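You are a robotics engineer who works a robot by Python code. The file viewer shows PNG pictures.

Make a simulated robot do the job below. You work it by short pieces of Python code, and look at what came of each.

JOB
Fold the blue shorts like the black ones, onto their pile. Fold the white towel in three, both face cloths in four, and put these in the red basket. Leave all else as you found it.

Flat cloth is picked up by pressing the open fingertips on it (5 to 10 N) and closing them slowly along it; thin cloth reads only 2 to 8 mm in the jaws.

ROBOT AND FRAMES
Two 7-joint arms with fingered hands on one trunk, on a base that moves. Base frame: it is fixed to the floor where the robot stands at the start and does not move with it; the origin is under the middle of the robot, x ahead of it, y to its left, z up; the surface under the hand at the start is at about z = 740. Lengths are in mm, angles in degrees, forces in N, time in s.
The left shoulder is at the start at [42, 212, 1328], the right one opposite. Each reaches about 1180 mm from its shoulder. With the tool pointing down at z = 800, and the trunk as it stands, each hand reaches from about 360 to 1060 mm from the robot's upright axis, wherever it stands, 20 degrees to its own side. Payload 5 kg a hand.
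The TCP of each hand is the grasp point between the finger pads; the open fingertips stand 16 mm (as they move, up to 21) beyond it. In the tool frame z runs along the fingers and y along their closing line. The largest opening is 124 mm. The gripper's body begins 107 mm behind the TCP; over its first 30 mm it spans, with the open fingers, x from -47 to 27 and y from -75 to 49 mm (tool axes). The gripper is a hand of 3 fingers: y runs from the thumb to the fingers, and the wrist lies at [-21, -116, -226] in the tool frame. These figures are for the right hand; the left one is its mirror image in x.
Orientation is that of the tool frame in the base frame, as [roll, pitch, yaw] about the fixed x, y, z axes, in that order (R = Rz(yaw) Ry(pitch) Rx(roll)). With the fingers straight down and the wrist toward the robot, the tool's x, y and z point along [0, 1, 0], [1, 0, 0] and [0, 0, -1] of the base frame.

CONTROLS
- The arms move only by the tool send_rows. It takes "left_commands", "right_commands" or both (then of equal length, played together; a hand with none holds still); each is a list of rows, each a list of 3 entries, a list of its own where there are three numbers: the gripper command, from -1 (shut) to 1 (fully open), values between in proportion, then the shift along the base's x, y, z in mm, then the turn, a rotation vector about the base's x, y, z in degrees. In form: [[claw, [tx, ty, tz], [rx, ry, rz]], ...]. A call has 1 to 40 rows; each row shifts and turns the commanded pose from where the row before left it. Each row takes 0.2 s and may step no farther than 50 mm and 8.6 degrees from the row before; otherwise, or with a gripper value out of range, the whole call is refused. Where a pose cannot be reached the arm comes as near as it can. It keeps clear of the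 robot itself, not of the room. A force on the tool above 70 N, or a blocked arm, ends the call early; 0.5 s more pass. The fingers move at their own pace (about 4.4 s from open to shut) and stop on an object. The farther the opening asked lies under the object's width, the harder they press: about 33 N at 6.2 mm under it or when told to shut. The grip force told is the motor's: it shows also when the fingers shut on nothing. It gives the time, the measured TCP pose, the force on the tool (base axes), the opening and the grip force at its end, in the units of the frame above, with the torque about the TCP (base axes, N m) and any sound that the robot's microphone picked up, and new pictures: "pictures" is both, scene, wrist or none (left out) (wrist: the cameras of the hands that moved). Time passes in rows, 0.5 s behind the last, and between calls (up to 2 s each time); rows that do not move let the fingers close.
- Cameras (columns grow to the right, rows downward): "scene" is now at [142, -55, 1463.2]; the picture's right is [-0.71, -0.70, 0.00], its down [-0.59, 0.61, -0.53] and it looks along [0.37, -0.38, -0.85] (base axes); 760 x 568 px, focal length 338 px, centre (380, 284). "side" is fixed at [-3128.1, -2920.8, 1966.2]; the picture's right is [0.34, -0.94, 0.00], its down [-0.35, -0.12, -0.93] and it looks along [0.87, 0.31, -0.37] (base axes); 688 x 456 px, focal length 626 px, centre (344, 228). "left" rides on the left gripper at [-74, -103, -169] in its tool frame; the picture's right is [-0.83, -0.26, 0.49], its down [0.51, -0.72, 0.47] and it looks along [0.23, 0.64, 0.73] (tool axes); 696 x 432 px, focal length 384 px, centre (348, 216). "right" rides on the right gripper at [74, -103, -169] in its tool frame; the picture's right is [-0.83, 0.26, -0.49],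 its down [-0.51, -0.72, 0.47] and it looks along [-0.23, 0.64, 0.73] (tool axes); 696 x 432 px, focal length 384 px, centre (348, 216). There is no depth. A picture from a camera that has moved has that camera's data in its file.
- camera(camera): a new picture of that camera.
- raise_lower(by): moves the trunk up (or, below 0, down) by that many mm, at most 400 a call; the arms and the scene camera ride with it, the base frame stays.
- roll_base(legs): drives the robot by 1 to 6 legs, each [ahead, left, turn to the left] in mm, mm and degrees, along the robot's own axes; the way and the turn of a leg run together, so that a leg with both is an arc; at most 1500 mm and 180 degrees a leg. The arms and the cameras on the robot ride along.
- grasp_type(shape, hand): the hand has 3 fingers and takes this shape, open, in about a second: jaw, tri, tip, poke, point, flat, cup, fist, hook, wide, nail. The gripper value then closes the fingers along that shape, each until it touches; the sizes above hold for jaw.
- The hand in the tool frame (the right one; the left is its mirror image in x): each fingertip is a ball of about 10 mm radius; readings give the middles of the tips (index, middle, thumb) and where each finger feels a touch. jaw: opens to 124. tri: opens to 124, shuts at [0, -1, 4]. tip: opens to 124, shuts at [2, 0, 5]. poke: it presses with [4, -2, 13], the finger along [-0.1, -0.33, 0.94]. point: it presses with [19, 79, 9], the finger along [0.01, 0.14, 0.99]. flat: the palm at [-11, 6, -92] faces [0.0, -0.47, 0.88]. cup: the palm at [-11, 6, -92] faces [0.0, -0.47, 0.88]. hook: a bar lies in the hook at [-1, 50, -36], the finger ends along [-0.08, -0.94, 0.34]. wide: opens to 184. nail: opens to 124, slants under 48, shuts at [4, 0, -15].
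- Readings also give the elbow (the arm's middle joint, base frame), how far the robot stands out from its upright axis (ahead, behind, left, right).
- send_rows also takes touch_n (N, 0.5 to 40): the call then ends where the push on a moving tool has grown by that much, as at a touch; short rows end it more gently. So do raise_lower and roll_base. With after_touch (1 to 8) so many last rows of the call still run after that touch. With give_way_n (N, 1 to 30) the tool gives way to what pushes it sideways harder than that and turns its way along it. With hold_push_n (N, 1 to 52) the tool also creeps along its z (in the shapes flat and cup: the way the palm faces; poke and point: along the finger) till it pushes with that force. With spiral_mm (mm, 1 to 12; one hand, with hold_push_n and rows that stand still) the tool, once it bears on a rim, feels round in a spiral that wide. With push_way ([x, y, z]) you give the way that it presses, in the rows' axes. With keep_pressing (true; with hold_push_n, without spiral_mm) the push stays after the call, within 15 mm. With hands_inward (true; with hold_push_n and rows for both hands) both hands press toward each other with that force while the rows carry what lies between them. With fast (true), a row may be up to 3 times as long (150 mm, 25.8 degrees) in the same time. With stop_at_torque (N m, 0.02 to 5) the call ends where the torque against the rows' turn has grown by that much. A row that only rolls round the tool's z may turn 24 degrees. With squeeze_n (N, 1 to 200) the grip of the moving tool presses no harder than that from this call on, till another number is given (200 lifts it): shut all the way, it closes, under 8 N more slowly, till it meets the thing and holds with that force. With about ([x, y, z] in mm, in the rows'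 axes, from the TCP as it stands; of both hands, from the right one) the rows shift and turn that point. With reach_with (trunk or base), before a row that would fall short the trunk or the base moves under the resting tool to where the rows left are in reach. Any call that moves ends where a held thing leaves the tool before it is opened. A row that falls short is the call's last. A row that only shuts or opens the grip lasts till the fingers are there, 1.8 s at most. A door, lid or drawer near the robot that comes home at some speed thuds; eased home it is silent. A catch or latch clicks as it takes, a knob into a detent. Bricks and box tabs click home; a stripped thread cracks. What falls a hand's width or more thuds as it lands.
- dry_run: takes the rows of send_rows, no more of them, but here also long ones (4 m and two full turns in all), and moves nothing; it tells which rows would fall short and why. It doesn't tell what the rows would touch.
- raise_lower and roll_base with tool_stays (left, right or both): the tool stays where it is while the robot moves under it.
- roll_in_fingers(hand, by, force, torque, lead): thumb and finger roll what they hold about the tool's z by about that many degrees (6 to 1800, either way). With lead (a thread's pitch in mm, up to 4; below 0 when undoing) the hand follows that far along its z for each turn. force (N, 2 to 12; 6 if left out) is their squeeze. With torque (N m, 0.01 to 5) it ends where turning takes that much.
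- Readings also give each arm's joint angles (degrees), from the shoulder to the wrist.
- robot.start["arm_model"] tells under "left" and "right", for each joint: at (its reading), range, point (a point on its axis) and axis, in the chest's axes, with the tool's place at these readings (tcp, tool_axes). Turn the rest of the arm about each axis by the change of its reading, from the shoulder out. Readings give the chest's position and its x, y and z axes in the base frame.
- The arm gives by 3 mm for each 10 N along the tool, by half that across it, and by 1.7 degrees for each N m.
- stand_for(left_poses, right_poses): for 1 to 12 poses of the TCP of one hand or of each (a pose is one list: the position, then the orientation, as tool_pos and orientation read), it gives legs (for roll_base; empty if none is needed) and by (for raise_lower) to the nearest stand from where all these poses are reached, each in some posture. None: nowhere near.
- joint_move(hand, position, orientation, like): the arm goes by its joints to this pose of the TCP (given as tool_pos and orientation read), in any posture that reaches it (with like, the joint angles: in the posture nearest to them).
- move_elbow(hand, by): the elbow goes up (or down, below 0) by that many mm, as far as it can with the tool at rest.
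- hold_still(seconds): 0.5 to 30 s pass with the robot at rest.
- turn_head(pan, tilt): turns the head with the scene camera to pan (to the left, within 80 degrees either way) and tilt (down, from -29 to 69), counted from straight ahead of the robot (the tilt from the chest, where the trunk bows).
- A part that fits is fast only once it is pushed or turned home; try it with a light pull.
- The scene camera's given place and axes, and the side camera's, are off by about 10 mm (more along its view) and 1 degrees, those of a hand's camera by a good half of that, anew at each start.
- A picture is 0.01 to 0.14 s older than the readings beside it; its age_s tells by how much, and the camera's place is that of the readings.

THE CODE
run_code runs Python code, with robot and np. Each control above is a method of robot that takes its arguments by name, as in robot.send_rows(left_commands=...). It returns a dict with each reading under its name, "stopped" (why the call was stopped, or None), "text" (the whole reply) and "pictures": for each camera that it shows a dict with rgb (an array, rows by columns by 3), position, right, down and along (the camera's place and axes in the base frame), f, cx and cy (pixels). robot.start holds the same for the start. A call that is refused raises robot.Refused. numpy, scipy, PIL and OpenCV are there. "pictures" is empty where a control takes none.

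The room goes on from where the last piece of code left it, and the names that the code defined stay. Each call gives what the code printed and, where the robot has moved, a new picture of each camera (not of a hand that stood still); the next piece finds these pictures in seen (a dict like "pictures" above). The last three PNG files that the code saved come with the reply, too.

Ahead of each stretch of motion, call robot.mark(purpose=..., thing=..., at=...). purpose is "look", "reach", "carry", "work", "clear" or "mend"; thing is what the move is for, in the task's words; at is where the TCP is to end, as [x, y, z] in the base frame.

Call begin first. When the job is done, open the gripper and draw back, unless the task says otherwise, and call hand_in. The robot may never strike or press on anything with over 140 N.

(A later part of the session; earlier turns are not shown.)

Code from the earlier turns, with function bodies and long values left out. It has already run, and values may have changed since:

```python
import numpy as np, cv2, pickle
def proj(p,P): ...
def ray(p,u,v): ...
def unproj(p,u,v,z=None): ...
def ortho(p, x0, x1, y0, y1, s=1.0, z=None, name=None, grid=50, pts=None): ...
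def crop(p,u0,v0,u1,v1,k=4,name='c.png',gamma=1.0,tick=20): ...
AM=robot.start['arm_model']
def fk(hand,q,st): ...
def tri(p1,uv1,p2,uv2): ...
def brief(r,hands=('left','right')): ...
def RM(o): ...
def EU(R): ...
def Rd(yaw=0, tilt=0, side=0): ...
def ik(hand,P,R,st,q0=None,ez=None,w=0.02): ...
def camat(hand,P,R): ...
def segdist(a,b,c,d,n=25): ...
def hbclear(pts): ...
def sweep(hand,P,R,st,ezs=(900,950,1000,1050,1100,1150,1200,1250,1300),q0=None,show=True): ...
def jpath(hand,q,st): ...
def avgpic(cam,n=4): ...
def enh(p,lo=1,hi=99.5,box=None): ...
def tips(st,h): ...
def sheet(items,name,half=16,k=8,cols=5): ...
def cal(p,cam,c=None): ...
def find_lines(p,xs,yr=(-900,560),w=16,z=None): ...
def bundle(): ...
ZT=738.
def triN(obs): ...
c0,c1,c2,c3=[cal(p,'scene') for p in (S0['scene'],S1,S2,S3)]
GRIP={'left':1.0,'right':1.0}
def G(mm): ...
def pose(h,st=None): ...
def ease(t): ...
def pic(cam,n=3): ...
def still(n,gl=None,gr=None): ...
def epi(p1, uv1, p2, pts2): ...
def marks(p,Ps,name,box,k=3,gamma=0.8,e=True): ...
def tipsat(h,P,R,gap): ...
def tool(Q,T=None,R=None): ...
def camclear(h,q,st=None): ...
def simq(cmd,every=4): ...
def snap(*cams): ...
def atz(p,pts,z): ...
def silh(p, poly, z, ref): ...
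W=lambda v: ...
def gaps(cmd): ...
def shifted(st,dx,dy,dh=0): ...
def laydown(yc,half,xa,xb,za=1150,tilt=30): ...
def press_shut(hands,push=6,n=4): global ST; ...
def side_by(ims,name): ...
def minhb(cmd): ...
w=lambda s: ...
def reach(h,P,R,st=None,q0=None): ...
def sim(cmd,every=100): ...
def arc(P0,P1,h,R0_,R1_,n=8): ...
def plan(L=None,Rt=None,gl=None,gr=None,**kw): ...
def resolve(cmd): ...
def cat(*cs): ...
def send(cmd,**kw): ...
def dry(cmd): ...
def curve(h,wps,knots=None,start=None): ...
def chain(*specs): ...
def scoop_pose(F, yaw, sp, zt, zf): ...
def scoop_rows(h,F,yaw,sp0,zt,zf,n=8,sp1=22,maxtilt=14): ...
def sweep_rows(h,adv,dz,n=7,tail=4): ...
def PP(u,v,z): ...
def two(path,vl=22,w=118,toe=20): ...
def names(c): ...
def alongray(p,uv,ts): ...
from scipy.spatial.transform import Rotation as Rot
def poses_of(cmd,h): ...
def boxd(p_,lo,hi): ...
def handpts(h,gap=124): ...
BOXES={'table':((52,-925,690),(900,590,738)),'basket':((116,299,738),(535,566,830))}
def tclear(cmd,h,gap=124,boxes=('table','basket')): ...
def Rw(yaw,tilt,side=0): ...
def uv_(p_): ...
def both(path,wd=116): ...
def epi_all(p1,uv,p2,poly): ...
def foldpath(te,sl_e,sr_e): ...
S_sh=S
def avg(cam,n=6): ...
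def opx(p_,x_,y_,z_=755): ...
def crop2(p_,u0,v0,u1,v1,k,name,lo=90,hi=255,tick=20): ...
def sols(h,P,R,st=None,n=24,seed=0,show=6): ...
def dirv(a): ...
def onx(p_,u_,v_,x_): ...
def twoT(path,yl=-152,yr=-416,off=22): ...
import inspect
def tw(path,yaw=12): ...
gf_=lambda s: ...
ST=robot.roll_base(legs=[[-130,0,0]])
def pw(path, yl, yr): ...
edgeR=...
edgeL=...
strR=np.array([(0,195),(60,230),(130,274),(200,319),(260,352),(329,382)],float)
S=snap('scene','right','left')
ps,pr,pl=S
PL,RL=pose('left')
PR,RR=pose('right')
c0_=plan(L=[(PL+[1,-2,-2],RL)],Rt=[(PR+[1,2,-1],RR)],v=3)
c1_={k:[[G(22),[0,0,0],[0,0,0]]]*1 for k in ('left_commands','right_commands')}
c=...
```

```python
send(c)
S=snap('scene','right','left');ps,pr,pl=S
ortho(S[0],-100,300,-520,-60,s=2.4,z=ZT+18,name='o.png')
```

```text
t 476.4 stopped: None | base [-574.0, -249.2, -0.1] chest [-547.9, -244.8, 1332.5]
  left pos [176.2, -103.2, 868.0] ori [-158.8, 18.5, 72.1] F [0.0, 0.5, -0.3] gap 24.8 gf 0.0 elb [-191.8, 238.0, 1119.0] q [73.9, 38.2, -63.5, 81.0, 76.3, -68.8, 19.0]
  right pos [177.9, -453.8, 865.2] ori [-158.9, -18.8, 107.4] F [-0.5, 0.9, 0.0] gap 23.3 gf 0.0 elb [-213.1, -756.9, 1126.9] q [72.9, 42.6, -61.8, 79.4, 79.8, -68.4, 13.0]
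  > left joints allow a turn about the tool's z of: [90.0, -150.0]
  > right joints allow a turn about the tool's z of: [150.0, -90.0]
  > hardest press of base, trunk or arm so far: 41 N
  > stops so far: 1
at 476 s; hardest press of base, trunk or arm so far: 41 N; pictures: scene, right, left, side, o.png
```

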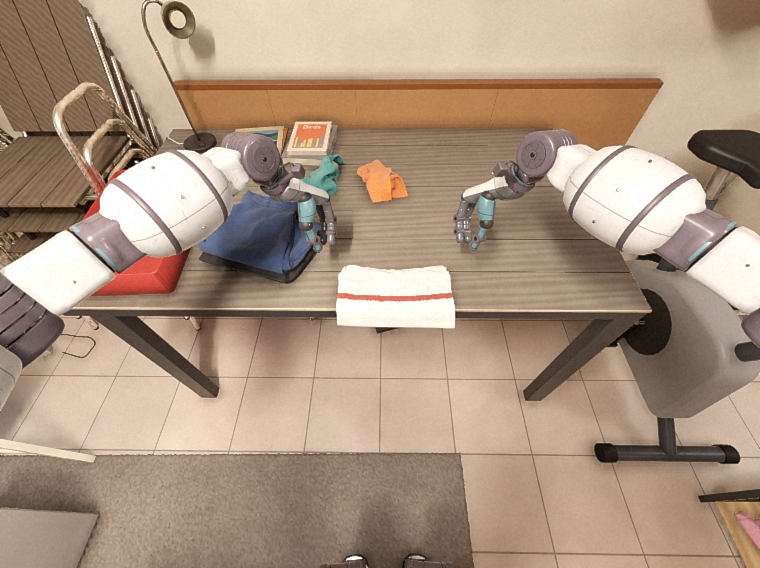

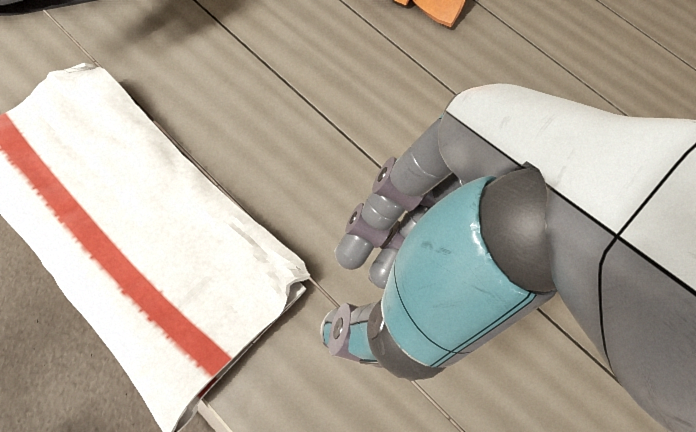

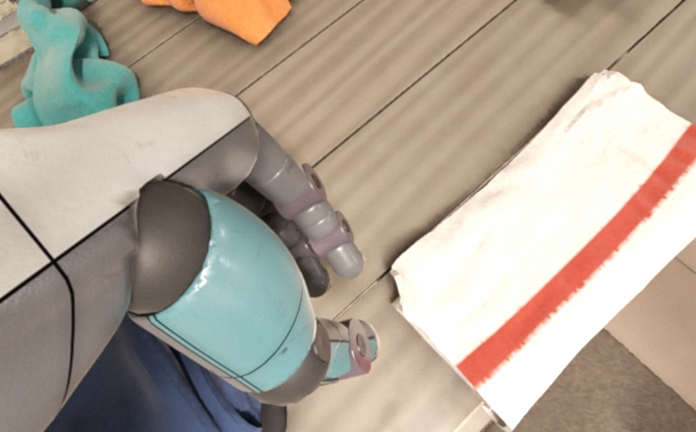

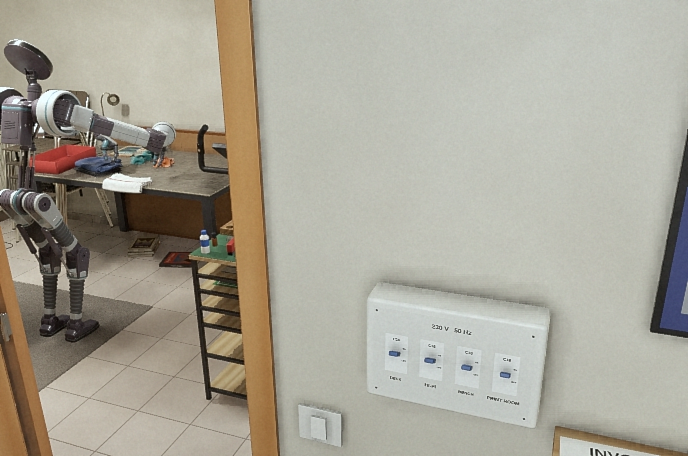

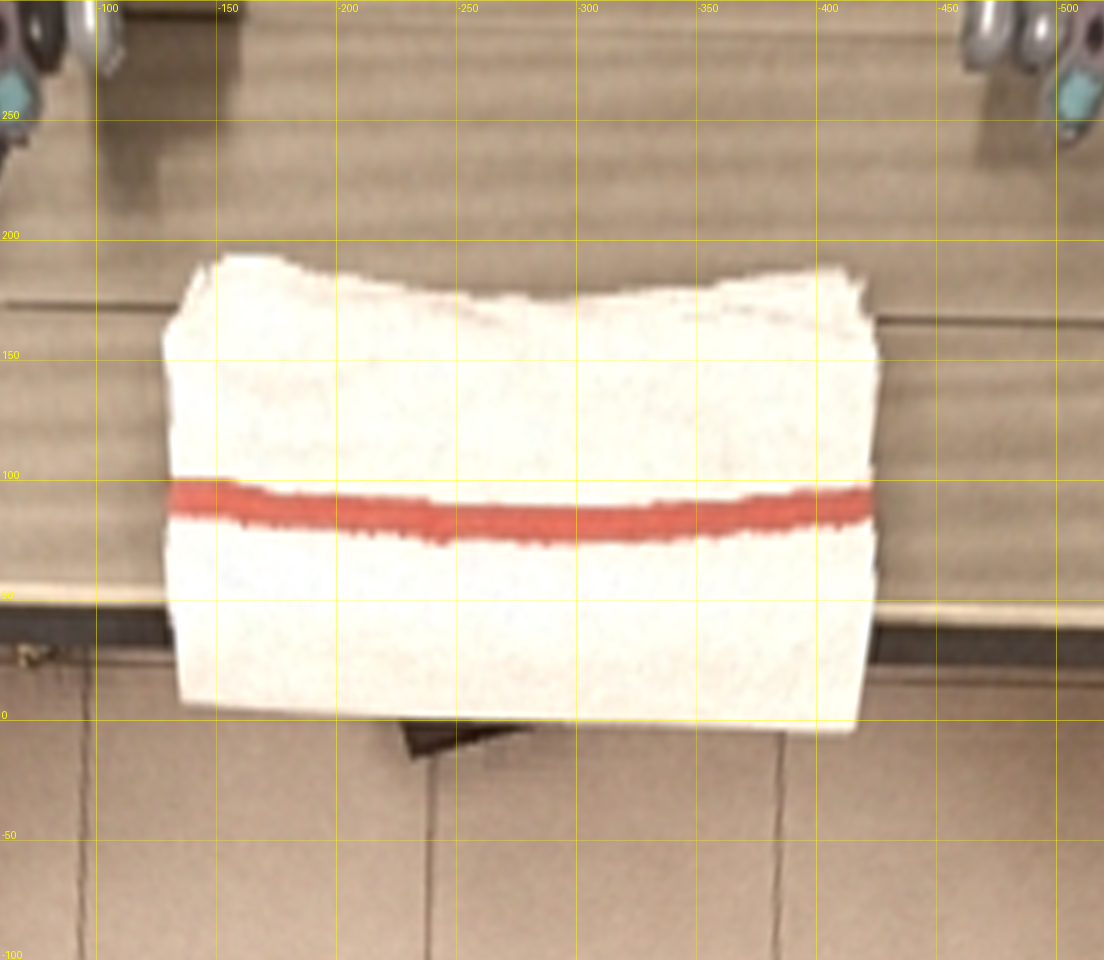

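```python
b=crop2(pr,130,250,330,432,5,'t.png',lo=40,tick=20); c_=crop2(pl,370,250,570,432,5,'t.png',lo=40,tick=20)
side_by([c_,b],'h.png')
sd=robot.camera(camera='side')['pictures']['side']
crop(sd,90,160,170,205,k=14,name='sd.png',tick=10)
print(triN([(ps,(338,325)),(pl,(509,430))]))
import builtins
print(type(c0),type(c1))
for nm in ('c0','c1','S_t0','S_sh'):
    v_=globals()[nm]; v_=v_[0] if isinstance(v_,list) else v_
    try: print(nm,v_['position'].round(),v_['along'].round(2))
    except Exception as e: print(nm,e)
q=S_sh[0] if isinstance(S_sh,list) else S_sh
side_by([ortho(q,50,650,250,650,s=1.6,z=830),ortho(q,50,650,250,650,s=1.6,z=742)],'t.png')
```

```text
(array([  29.6, -132.4,  717.6]), [[0.2, -0.1], [-0.4, 0.7]])
<class 'dict'> <class 'dict'>
c0 [ 151.  -57. 1462.] [ 0.37 -0.38 -0.85]
c1 [ 164.   25. 1456.] [ 0.46  0.12 -0.88]
S_t0 [-189. -240. 1467.] [ 0.59 -0.   -0.81]
S_sh [-182.   56. 1455.] [ 0.47  0.08 -0.88]
at 476 s; hardest press of base, trunk or arm so far: 41 N; pictures: h.png, sd.png, t.png
```

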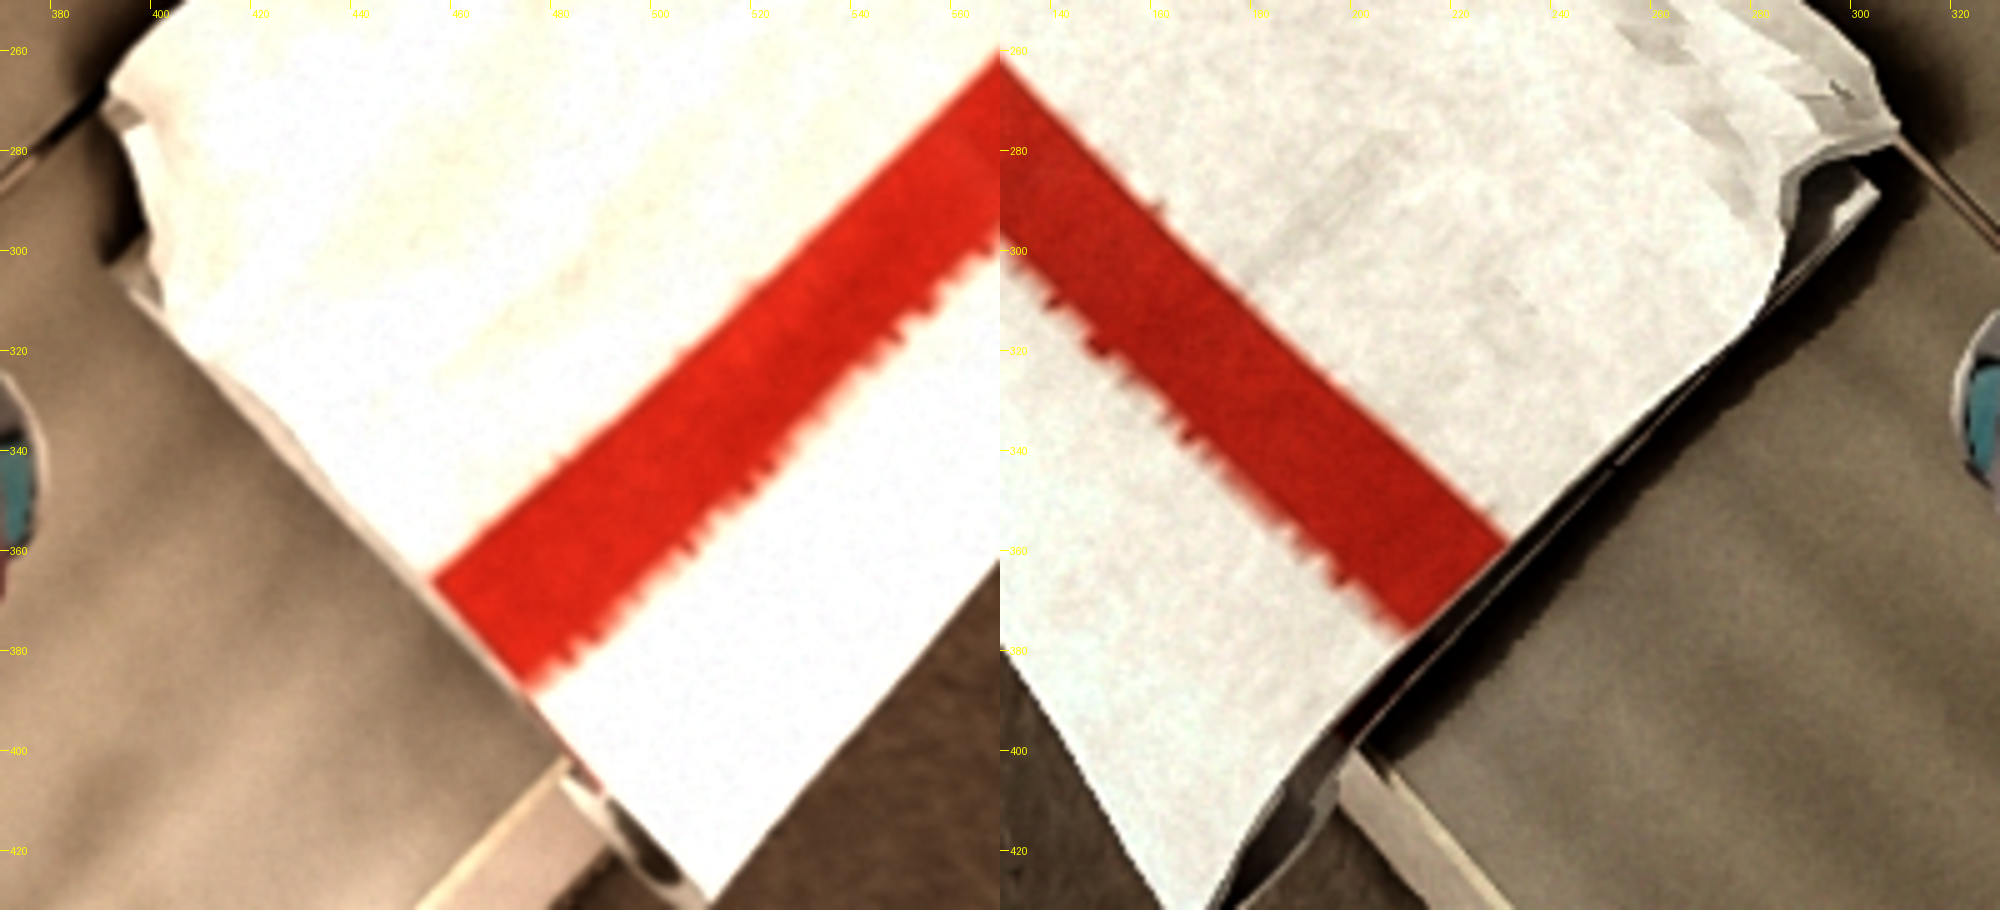

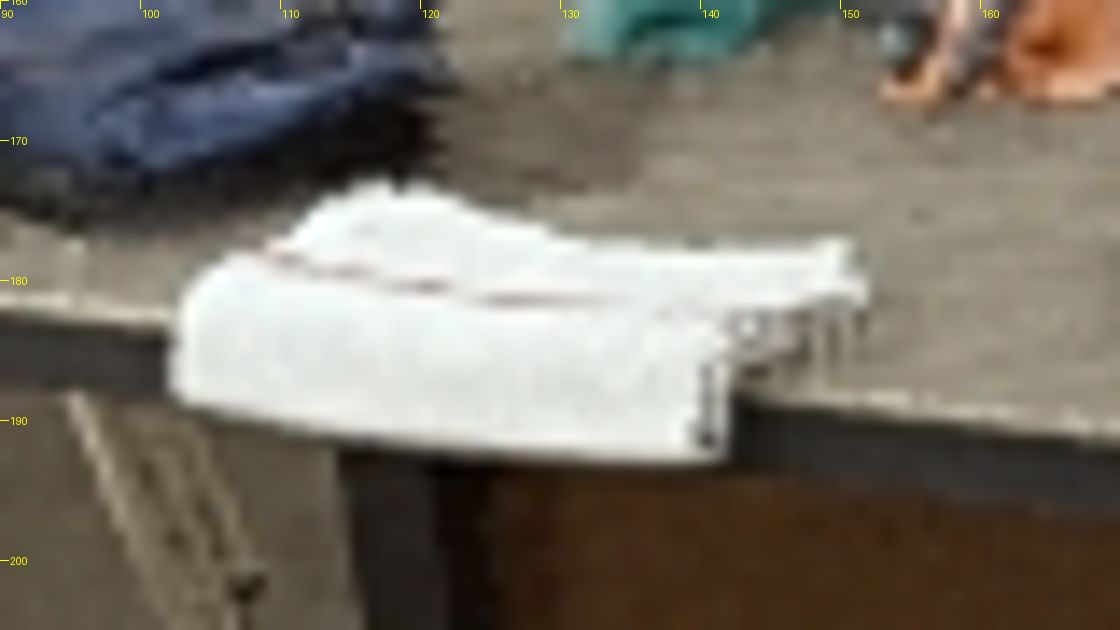

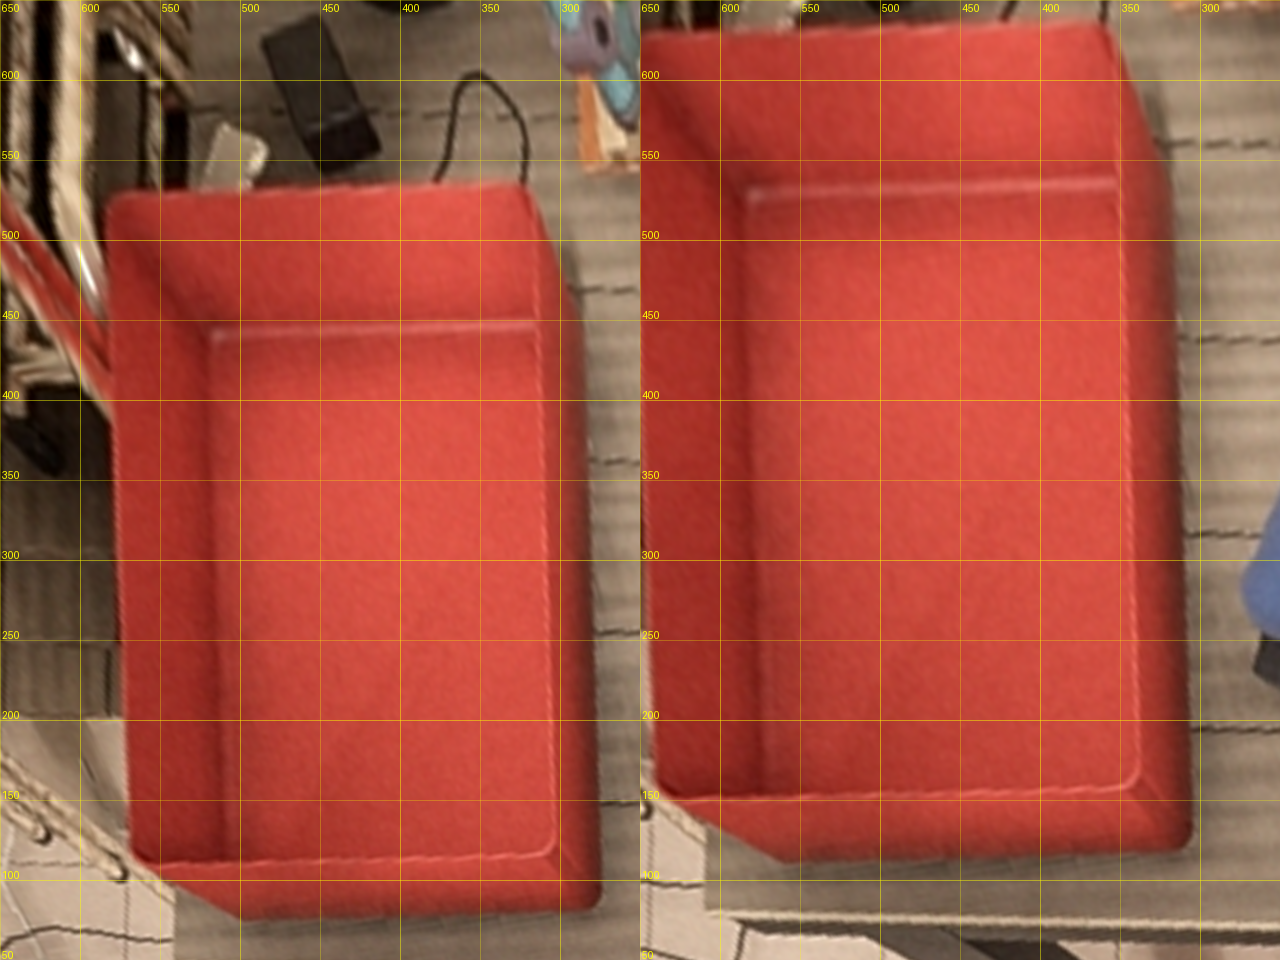

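```python
print('fold1 ends',unproj(pr,305,288,746).round(),unproj(pl,392,303,746).round())
print('table edge',unproj(pr,200,400,738).round(),unproj(pr,215,420,738).round(),unproj(pl,483,402,738).round(),unproj(pl,460,424,738).round())
print('stripe ends',triN([(ps,proj(ps,(89,-423,756))[0]),(pr,(222,367))]),triN([(ps,proj(ps,(92,-131,756))[0]),(pl,(465,377))]))
def stance(bx,by,hd,poses,verbose=False):
    b=ST['robot x, y, heading'];st=shifted(ST,bx-b[0],by-b[1],hd-b[2]);res=[]
    for h,P,R in poses:
        q0=np.array([70,45,-68,105,35,-50,50.])
        q,e,a,pts=ik(h,np.array(P,float),R,st,q0=q0,w=0.02);rg=np.array(AM[h]['range'])
        res.append((h,e,np.min(np.minimum(q-rg[:,0],rg[:,1]-q)),q.round(),pts[3].round(),camclear(h,q,st)))
    if verbose:
        for r_ in res:print('  ',r_)
    return round(max(r_[1] for r_ in res),1),round(min(r_[2] for r_ in res)),round(min(r_[5] for r_ in res))
PS=[('left',(228,545,960),Rw(72,8,-8)),('right',(418,550,960),Rw(108,8,8)),('left',(228,402,785),Rw(72,15,-5)),('right',(418,407,785),Rw(108,15,5))]
for bx in (-360,-280,-220):
    for by in (-100,0,100):
        print(bx,by,[(hd,stance(bx,by,hd,PS)) for hd in (35,50,65)])
```

```text
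fold1 ends [ 169. -417.  746.] [ 163. -133.  746.]
table edge [  54. -419.  738.] [  53. -438.  738.] [  62. -132.  738.] [  63. -107.  738.]
stripe ends (array([  84.6, -418.7,  764.2]), [[-0.9, -0.4], [1.0, 3.3]]) (array([  87.1, -132.2,  763.2]), [[0.0, -0.0], [-0.1, 0.2]])
-360 -100 [(35, (np.float64(52.8), 7, 35)), (50, (np.float64(14.0), 7, 27)), (65, (np.float64(0.0), 15, 31))]
-360 0 [(35, (np.float64(5.9), 7, 18)), (50, (np.float64(0.0), 22, 28)), (65, (np.float64(0.0), 12, 40))]
-360 100 [(35, (np.float64(0.0), 9, 19)), (50, (np.float64(0.0), 14, 33)), (65, (np.float64(0.0), 8, 32))]
-280 -100 [(35, (np.float64(12.2), 7, 33)), (50, (np.float64(0.0), 26, 42)), (65, (np.float64(0.0), 25, 49))]
-280 0 [(35, (np.float64(0.0), 13, 37)), (50, (np.float64(0.0), 18, 50)), (65, (np.float64(0.0), 21, 54))]
-280 100 [(35, (np.float64(0.0), 5, 42)), (50, (np.float64(0.0), 9, 51)), (65, (np.float64(0.0), 14, 56))]
-220 -100 [(35, (np.float64(0.0), 20, 43)), (50, (np.float64(0.0), 25, 52)), (65, (np.float64(0.0), 30, 53))]
-220 0 [(35, (np.float64(0.0), 11, 51)), (50, (np.float64(0.0), 16, 55)), (65, (np.float64(0.0), 21, 57))]
-220 100 [(35, (np.float64(0.0), 3, 52)), (50, (np.float64(0.0), 7, 56)), (65, (np.float64(0.0), 12, 52))]
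at 476 s; hardest press of base, trunk or arm so far: 41 N; pictures: none, as the robot has not moved
```

```python
robot.mark(purpose="reach",thing="white towel",at=[99,-278,772])
c=plan(L=[((130,-150,825),Rw(-22,-6,-8)),((102,-180,790),Rw(-20,2,0)),((101,-182,771),Rw(-20,2,0))],Rt=[((128,-408,825),Rw(22,-6,8)),((97,-376,790),Rw(20,2,0)),((96,-374,771),Rw(20,2,0))],v=26)
ok=sim(c)
if ok:
    send(c,quiet=True)
    robot.mark(purpose="work",thing="white towel",at=[119,-278,765])
    g=GRIP['left']
    rows=[[g,[0,0,0],[0,0,0]]]*4+[[g,[d,0,0],[0,0,0]] for d in (3,5,5,5,2)]
    ST=robot.send_rows(left_commands=rows,right_commands=rows,hold_push_n=3);brief(ST)
S=snap('scene','right','left');ps,pr,pl=S
ortho(S[0],-100,300,-520,-60,s=2.4,z=ZT+18,name='o.png')
sd=robot.camera(camera='side')['pictures']['side']
crop(sd,90,160,170,205,k=14,name='sd.png',tick=10)
```

```text
left 9 [ 101. -182.  771.] [ 59.  39. -68. 104.  24. -58.  47.] elb [-261.  241. 1038.]
   right 9 [  96. -374.  771.] [ 56.  45. -65. 105.  27. -54.  43.] elb [-295. -773. 1052.]
  rows 10 {'err': 0, 'hb': 268, 'arms': 91, 'cam': 77, 'low': 182}
t 481.2 stopped: None | base [-574.1, -249.2, -0.1] chest [-548.9, -244.6, 1332.6]
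  left pos [120.5, -181.8, 765.1] ori [178.0, 0.0, 70.1] F [-2.0, -0.3, 2.9] gap 20.4 gf 0.0 elb [-249.0, 234.0, 1043.0] q [60.5, 37.8, -69.7, 100.3, 25.3, -56.0, 47.0]
  right pos [115.2, -373.0, 766.9] ori [178.3, 0.2, 110.3] F [-0.4, 0.7, 2.0] gap 17.8 gf 1.7 elb [-278.1, -765.9, 1060.0] q [58.8, 44.2, -67.4, 102.1, 29.1, -52.4, 42.8]
  > left joints allow a turn about the tool's z of: [200.0, -120.0]
  > right joints allow a turn about the tool's z of: [90.0, -200.0]
  > hardest press of base, trunk or arm so far: 41 N
  > stops so far: 1
at 482 s; hardest press of base, trunk or arm so far: 41 N; pictures: scene, right, left, side, o.png, sd.png
```

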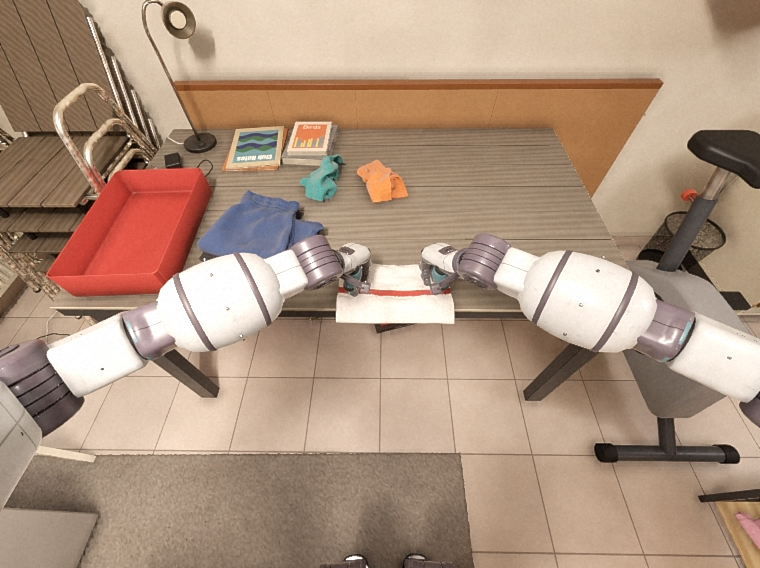

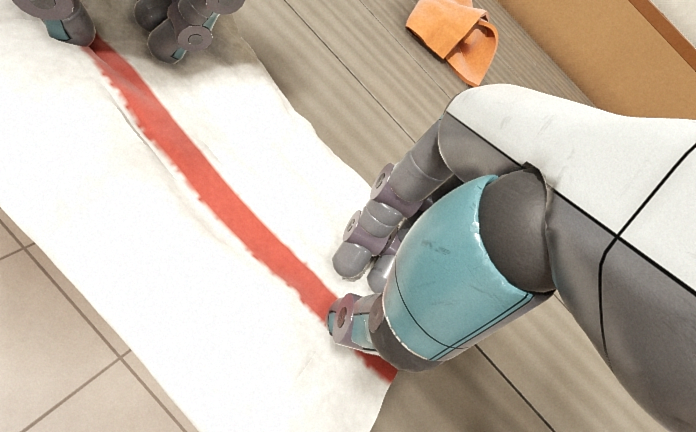

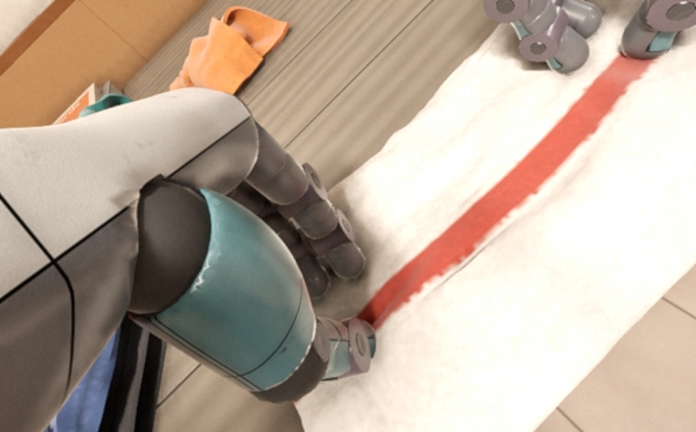

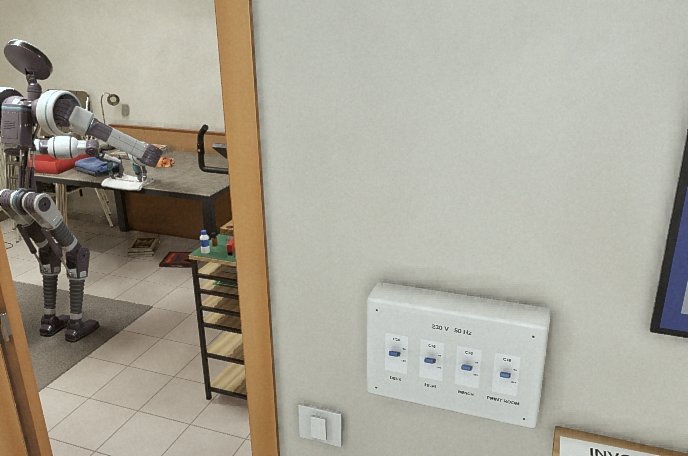

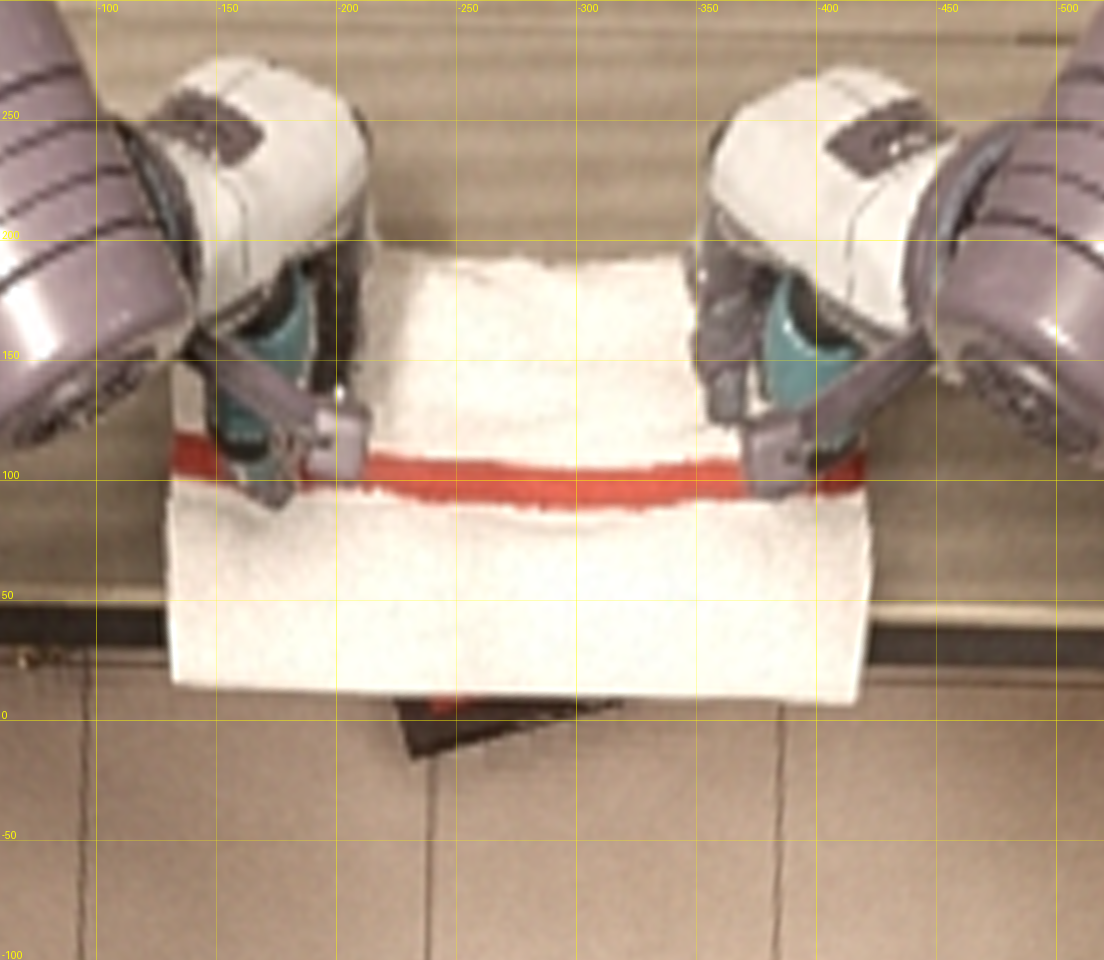

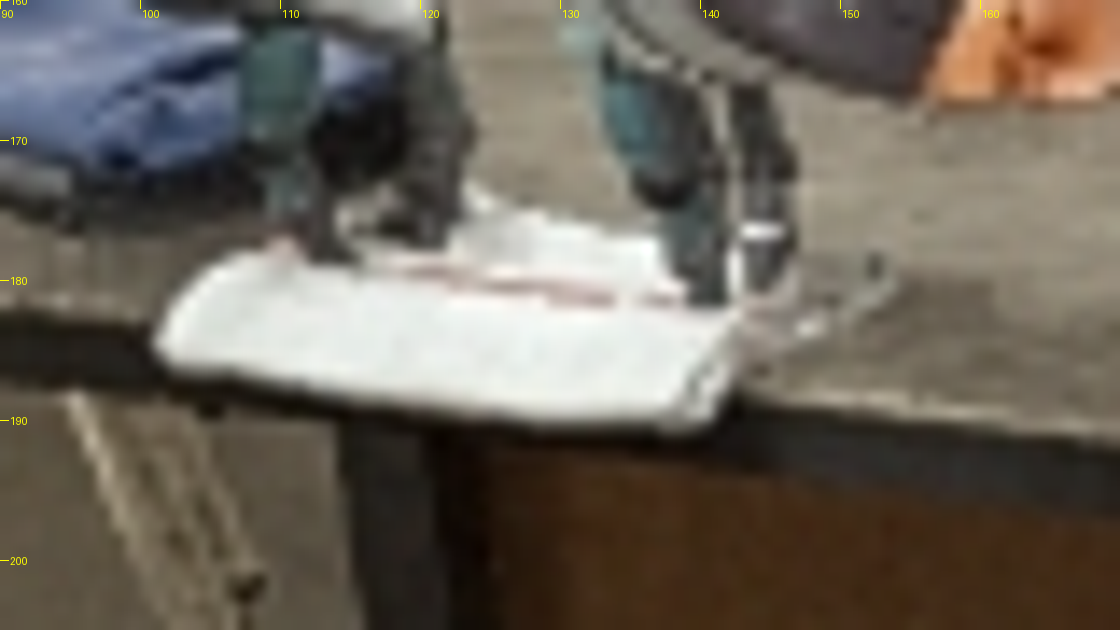

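```python
BOXES['towel']=((22,-428,714),(200,-128,766))
def sand(x_l,x_r,z,tl,yw=24): return ((x_l,-180,z),Rw(-yw,tl,0)),((x_r,-376,z),Rw(yw,tl,0))
W_=[sand(119,114,792,4,20),sand(62,57,815,28,22),sand(2,-3,795,58),sand(-6,-11,742,86)]
gfun=lambda s:G(24+46*min(1,max(0,s-.15)*1.4))
c=plan(L=[w_[0] for w_ in W_],Rt=[w_[1] for w_ in W_],gl=gfun,gr=gfun,v=30,tail=1)
print(sim(c,5))
for h in ('left','right'):
    o=[]
    for (P,R),r_ in zip(poses_of(c,h),c[h+'_commands']):
        gap=(r_[0]+1)*62
        o.append(round(min(boxd(P+R@np.array(q_),*BOXES[b])-rad for q_,rad,nm in handpts(h,gap) for b in ('towel','table'))))
    print(h,o)
print(dry(c))
```

```text
left 4 [  74. -180.  814.] [ 46.  45. -62. 115.  -4. -46.  60.] elb [-343.  281. 1016.]
   right 4 [  68. -376.  814.] [ 41.  51. -56. 116.  -1. -39.  58.] elb [-382. -810. 1037.]
   left 9 [   0. -180.  791.] [  21.   41.  -54.  106. -103.  -38.  132.] elb [-490.  261.  949.]
   right 9 [  -5. -376.  790.] [ -3.  11.  -4. 106. -41.  23.  51.] elb [-662. -543.  873.]
   left 14 [  -6. -180.  742.] [  27.   32.  -64.   79. -130.  -71.  157.] elb [-445.  195.  913.]
   right 14 [ -11. -376.  742.] [  5.  -2.   6.  79. -29.  64.  31.] elb [-603. -446.  852.]
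   left 15 [  -6. -180.  742.] [  27.   32.  -64.   79. -130.  -71.  157.] elb [-445.  195.  913.]
   right 15 [ -11. -376.  742.] [  5.  -2.   6.  79. -29.  64.  31.] elb [-603. -446.  852.]
  rows 16 {'err': 0, 'hb': 292, 'arms': 93, 'cam': 57, 'low': -154}
False
left [-8, 10, 18, 24, 25, 21, 14, 17, 25, 27, 26, 24, 22, 17, 15, 15]
right [-6, 11, 18, 24, 25, 21, 16, 22, 30, 32, 31, 29, 24, 20, 19, 19]
16 rows: every row is in reach
True
at 482 s; hardest press of base, trunk or arm so far: 41 N; pictures: scene, side
```

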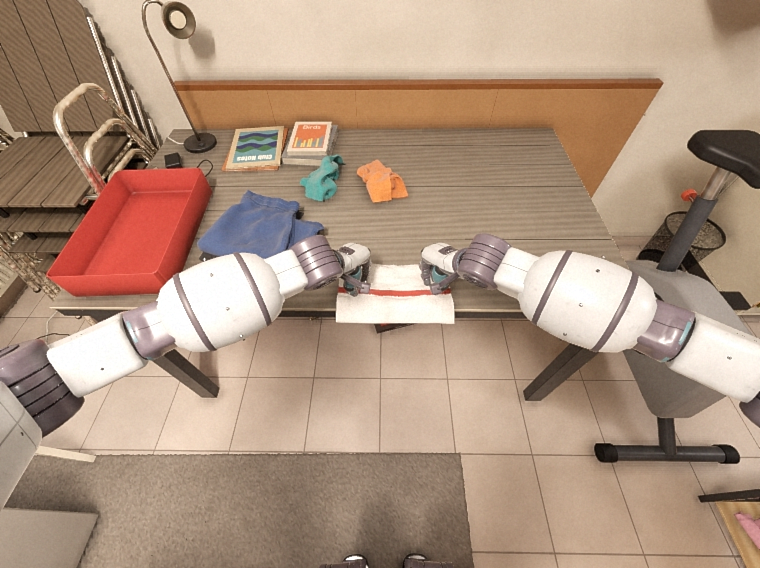

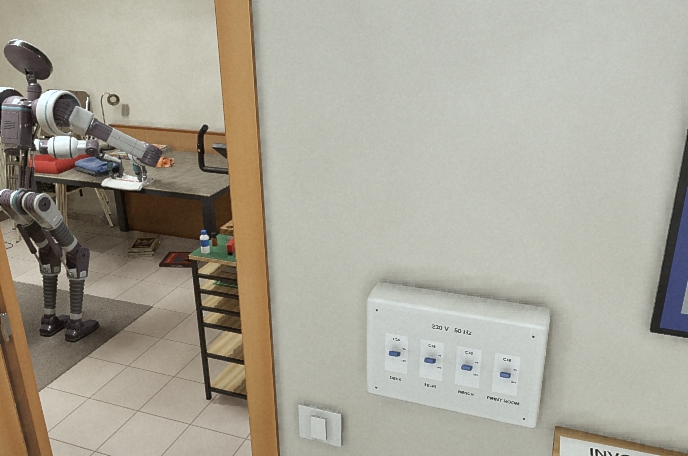

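```python
def Ry(a): return Rot.from_euler('y',a,degrees=True).as_matrix()
def Rz(a): return Rot.from_euler('z',a,degrees=True).as_matrix()
def pairpose(C,half,Rl,Rr,d,psi):
    # centre C, half spacing, grasp orientations turned down by d about y and by psi about z
    Z=Rz(psi);C=np.array(C,float)
    return (C+Z@[0,half,0],Z@Ry(d)@Rl),(C+Z@[0,-half,0],Z@Ry(d)@Rr)
for yw in (24,36):
    Rl,Rr=Rw(-yw,86,0),Rw(yw,86,0)
    W_=[sand(119,114,792,4,20),sand(62,57,815,28,(22+yw)/2),sand(2,-3,795,58,yw),sand(-6,-11,742,86,yw)]
    W2=[sand(40,35,745,86,yw)]
    W3=[pairpose(C,98,Rl,Rr,d,psi) for C,d,psi in (((42,-278,790),22,0),((80,-278,865),52,0),((135,-285,940),70,3),((267,-409,1020),74,35))]
    c=chain(dict(L=[w_[0] for w_ in W_],Rt=[w_[1] for w_ in W_],v=50,w=8.5,eased=False),dict(L=[w_[0] for w_ in W2],Rt=[w_[1] for w_ in W2],v=50,nmin=1),dict(L=[w_[0] for w_ in W3],Rt=[w_[1] for w_ in W3],v=50,w=8.5,eased=False))
    print(yw,sim(c,4));print(dry(c))
```

```text
left 3 [  56. -180.  815.] [ 38.  45. -58. 116. -16. -39.  65.] elb [-386.  285.  997.]
   right 3 [  50. -376.  815.] [ 31.  50. -49. 117. -14. -32.  63.] elb [-430. -808. 1015.]
   left 7 [  -0. -180.  790.] [  20.   41.  -53.  105. -105.  -37.  133.] elb [-493.  258.  947.]
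   right 7 [  -5. -376.  790.] [ -3.  11.  -4. 105. -39.  23.  49.] elb [-661. -545.  874.]
   left 11 [  40. -180.  745.] [  30.   30.  -63.   75. -130.  -69.  160.] elb [-419.  180.  911.]
   right 11 [  35. -376.  745.] [ 10.  -1.   5.  76. -28.  62.  31.] elb [-562. -454.  848.]
   left 15 [  43. -180.  798.] [ 24.  39. -54. 102. -98. -39. 139.] elb [-464.  246.  942.]
   right 15 [  45. -376.  802.] [  3.  13.  -8. 104. -31.  14.  53.] elb [-615. -563.  867.]
   left 19 [  79. -180.  863.] [ 43.  48. -63. 116. -29. -40.  99.] elb [-366.  302. 1024.]
   right 19 [  86. -376.  874.] [ 23.  42. -31. 117.   1. -31.  60.] elb [-463. -762.  963.]
   left 23 [ 147. -198.  960.] [ 66.  44. -66. 117.  13. -62.  88.] elb [-246.  275. 1092.]
   right 23 [ 188. -399.  972.] [ 55.  48. -43. 104.  56. -43.  31.] elb [-304. -797. 1076.]
   left 27 [ 211. -329. 1020.] [ 74.  17. -66. 102.   6. -94. 101.] elb [-135.   77. 1077.]
   right 27 [ 323. -489. 1020.] [ 75.  35. -38.  60.  94. -67. -27.] elb [-173. -711. 1131.]
  rows 28 {'err': 0, 'hb': 270, 'arms': 108, 'cam': 27, 'low': -154}
24 False
28 rows: every row is in reach
True
   left 3 [  57. -180.  815.] [ 40.  47. -58. 115.  -9. -32.  58.] elb [-381.  295. 1010.]
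   right 3 [  52. -376.  815.] [ 34.  52. -50. 115.  -5. -25.  55.] elb [-421. -818. 1031.]
   left 7 [   0. -180.  791.] [  4.  21. -17. 103. -30.  22.  46.] elb [-603.  129.  881.]
   right 7 [  -5. -376.  791.] [  3.  28. -15. 102. -19.  25.  41.] elb [-606. -673.  905.]
   left 11 [  40. -180.  745.] [ 14.   7.  -9.  72. -21.  62.  31.] elb [-527.   16.  849.]
   right 11 [  35. -376.  745.] [ 14.  14. -11.  72. -14.  64.  30.] elb [-528. -564.  859.]
   left 15 [  43. -180.  798.] [  8.  17. -16.  98. -21.  22.  50.] elb [-575.  101.  868.]
   right 15 [  45. -376.  802.] [  8.  26. -16.  99. -10.  22.  48.] elb [-570. -655.  892.]
   left 19 [  79. -180.  863.] [ 24.  38. -34. 112.  -1. -17.  64.] elb [-460.  245.  942.]
   right 19 [  86. -376.  874.] [ 26.  47. -34. 112.  10. -15.  63.] elb [-453. -792.  993.]
   left 23 [ 147. -198.  960.] [ 44.  37. -40. 115.  18. -51.  70.] elb [-329.  237.  984.]
   right 23 [ 188. -399.  972.] [ 61.  53. -54.  99.  81. -30.  20.] elb [-299. -821. 1117.]
   left 27 [ 211. -329. 1020.] [ 53.  10. -44. 106. -10. -82.  87.] elb [-233.   27.  955.]
   right 27 [ 323. -489. 1020.] [ 80.  33. -45.  47. 110. -72. -34.] elb [-150. -695. 1156.]
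  rows 28 {'err': 0, 'hb': 257, 'arms': 111, 'cam': 45, 'low': -154}
36 False
28 rows: every row is in reach
True
at 482 s; hardest press of base, trunk or arm so far: 41 N; pictures: scene, side
```

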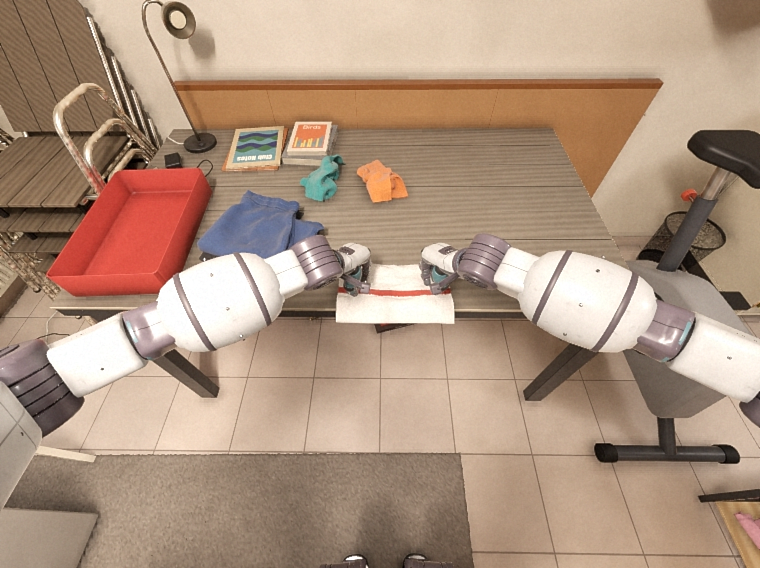

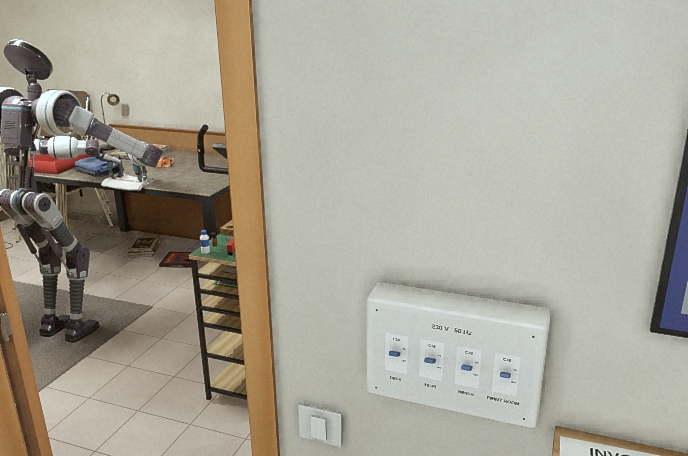

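```python
yw=36
W_=[sand(119,114,792,4,22),sand(62,57,815,28,32),sand(2,-3,795,58,yw),sand(-2,-7,742,86,yw)]
c=plan(L=[w_[0] for w_ in W_],Rt=[w_[1] for w_ in W_],gl=gfun,gr=gfun,v=30,tail=1)
def clr(c,boxes,hs=('left','right')):
    for h in hs:
        if h+'_commands' not in c: continue
        o=[];g=GRIP[h]
        for (P,R),r_ in zip(poses_of(c,h),c[h+'_commands']):
            g=g if r_[0] is None else r_[0]
            o.append(round(min(boxd(P+R@np.array(q_),*BOXES[b])-rad for q_,rad,nm in handpts(h,(g+1)*62) for b in boxes)))
        print(' ',h,o)
clr(c,('towel','table'))
robot.mark(purpose="reach",thing="white towel",at=[-4,-278,742])
send(c)
S=snap('scene','right','left');ps,pr,pl=S
print(ST['left_fingertips'],ST['right_fingertips'])
```

```text
left [-8, 9, 16, 23, 25, 24, 18, 13, 19, 25, 24, 22, 19, 18, 14, 12, 12]
  right [-7, 10, 17, 23, 25, 24, 18, 16, 24, 30, 29, 27, 24, 21, 16, 15, 15]
t 486.0 stopped: None | base [-574.1, -249.2, -0.1] chest [-547.6, -244.7, 1331.4]
  left pos [-1.1, -180.7, 740.9] ori [94.0, -0.3, 54.1] F [-0.3, 0.6, -0.3] gap 69.2 gf 0.1 elb [-564.0, 27.2, 850.9] q [9.4, 8.0, -10.2, 76.0, -19.1, 62.5, 28.2]
  right pos [-6.3, -376.1, 741.4] ori [93.5, 0.0, 125.9] F [0.0, 0.0, 0.2] gap 67.3 gf 0.1 elb [-566.9, -556.2, 858.1] q [8.8, 12.6, -8.1, 75.5, -15.9, 65.4, 30.7]
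  > left joints allow a turn about the tool's z of: [180.0, -50.0]
  > right joints allow a turn about the tool's z of: [80.0, -190.0]
  > hardest press of base, trunk or arm so far: 41 N
  > stops so far: 1
[[-9.2, 45.0, 5.0], [15.0, 45.2, 4.7], [-0.4, -45.6, 3.8]] [[9.4, 44.1, 5.0], [-16.1, 45.1, 5.5], [-0.1, -44.9, 3.6]]
at 486 s; hardest press of base, trunk or arm so far: 41 N; pictures: scene, right, left, side
```

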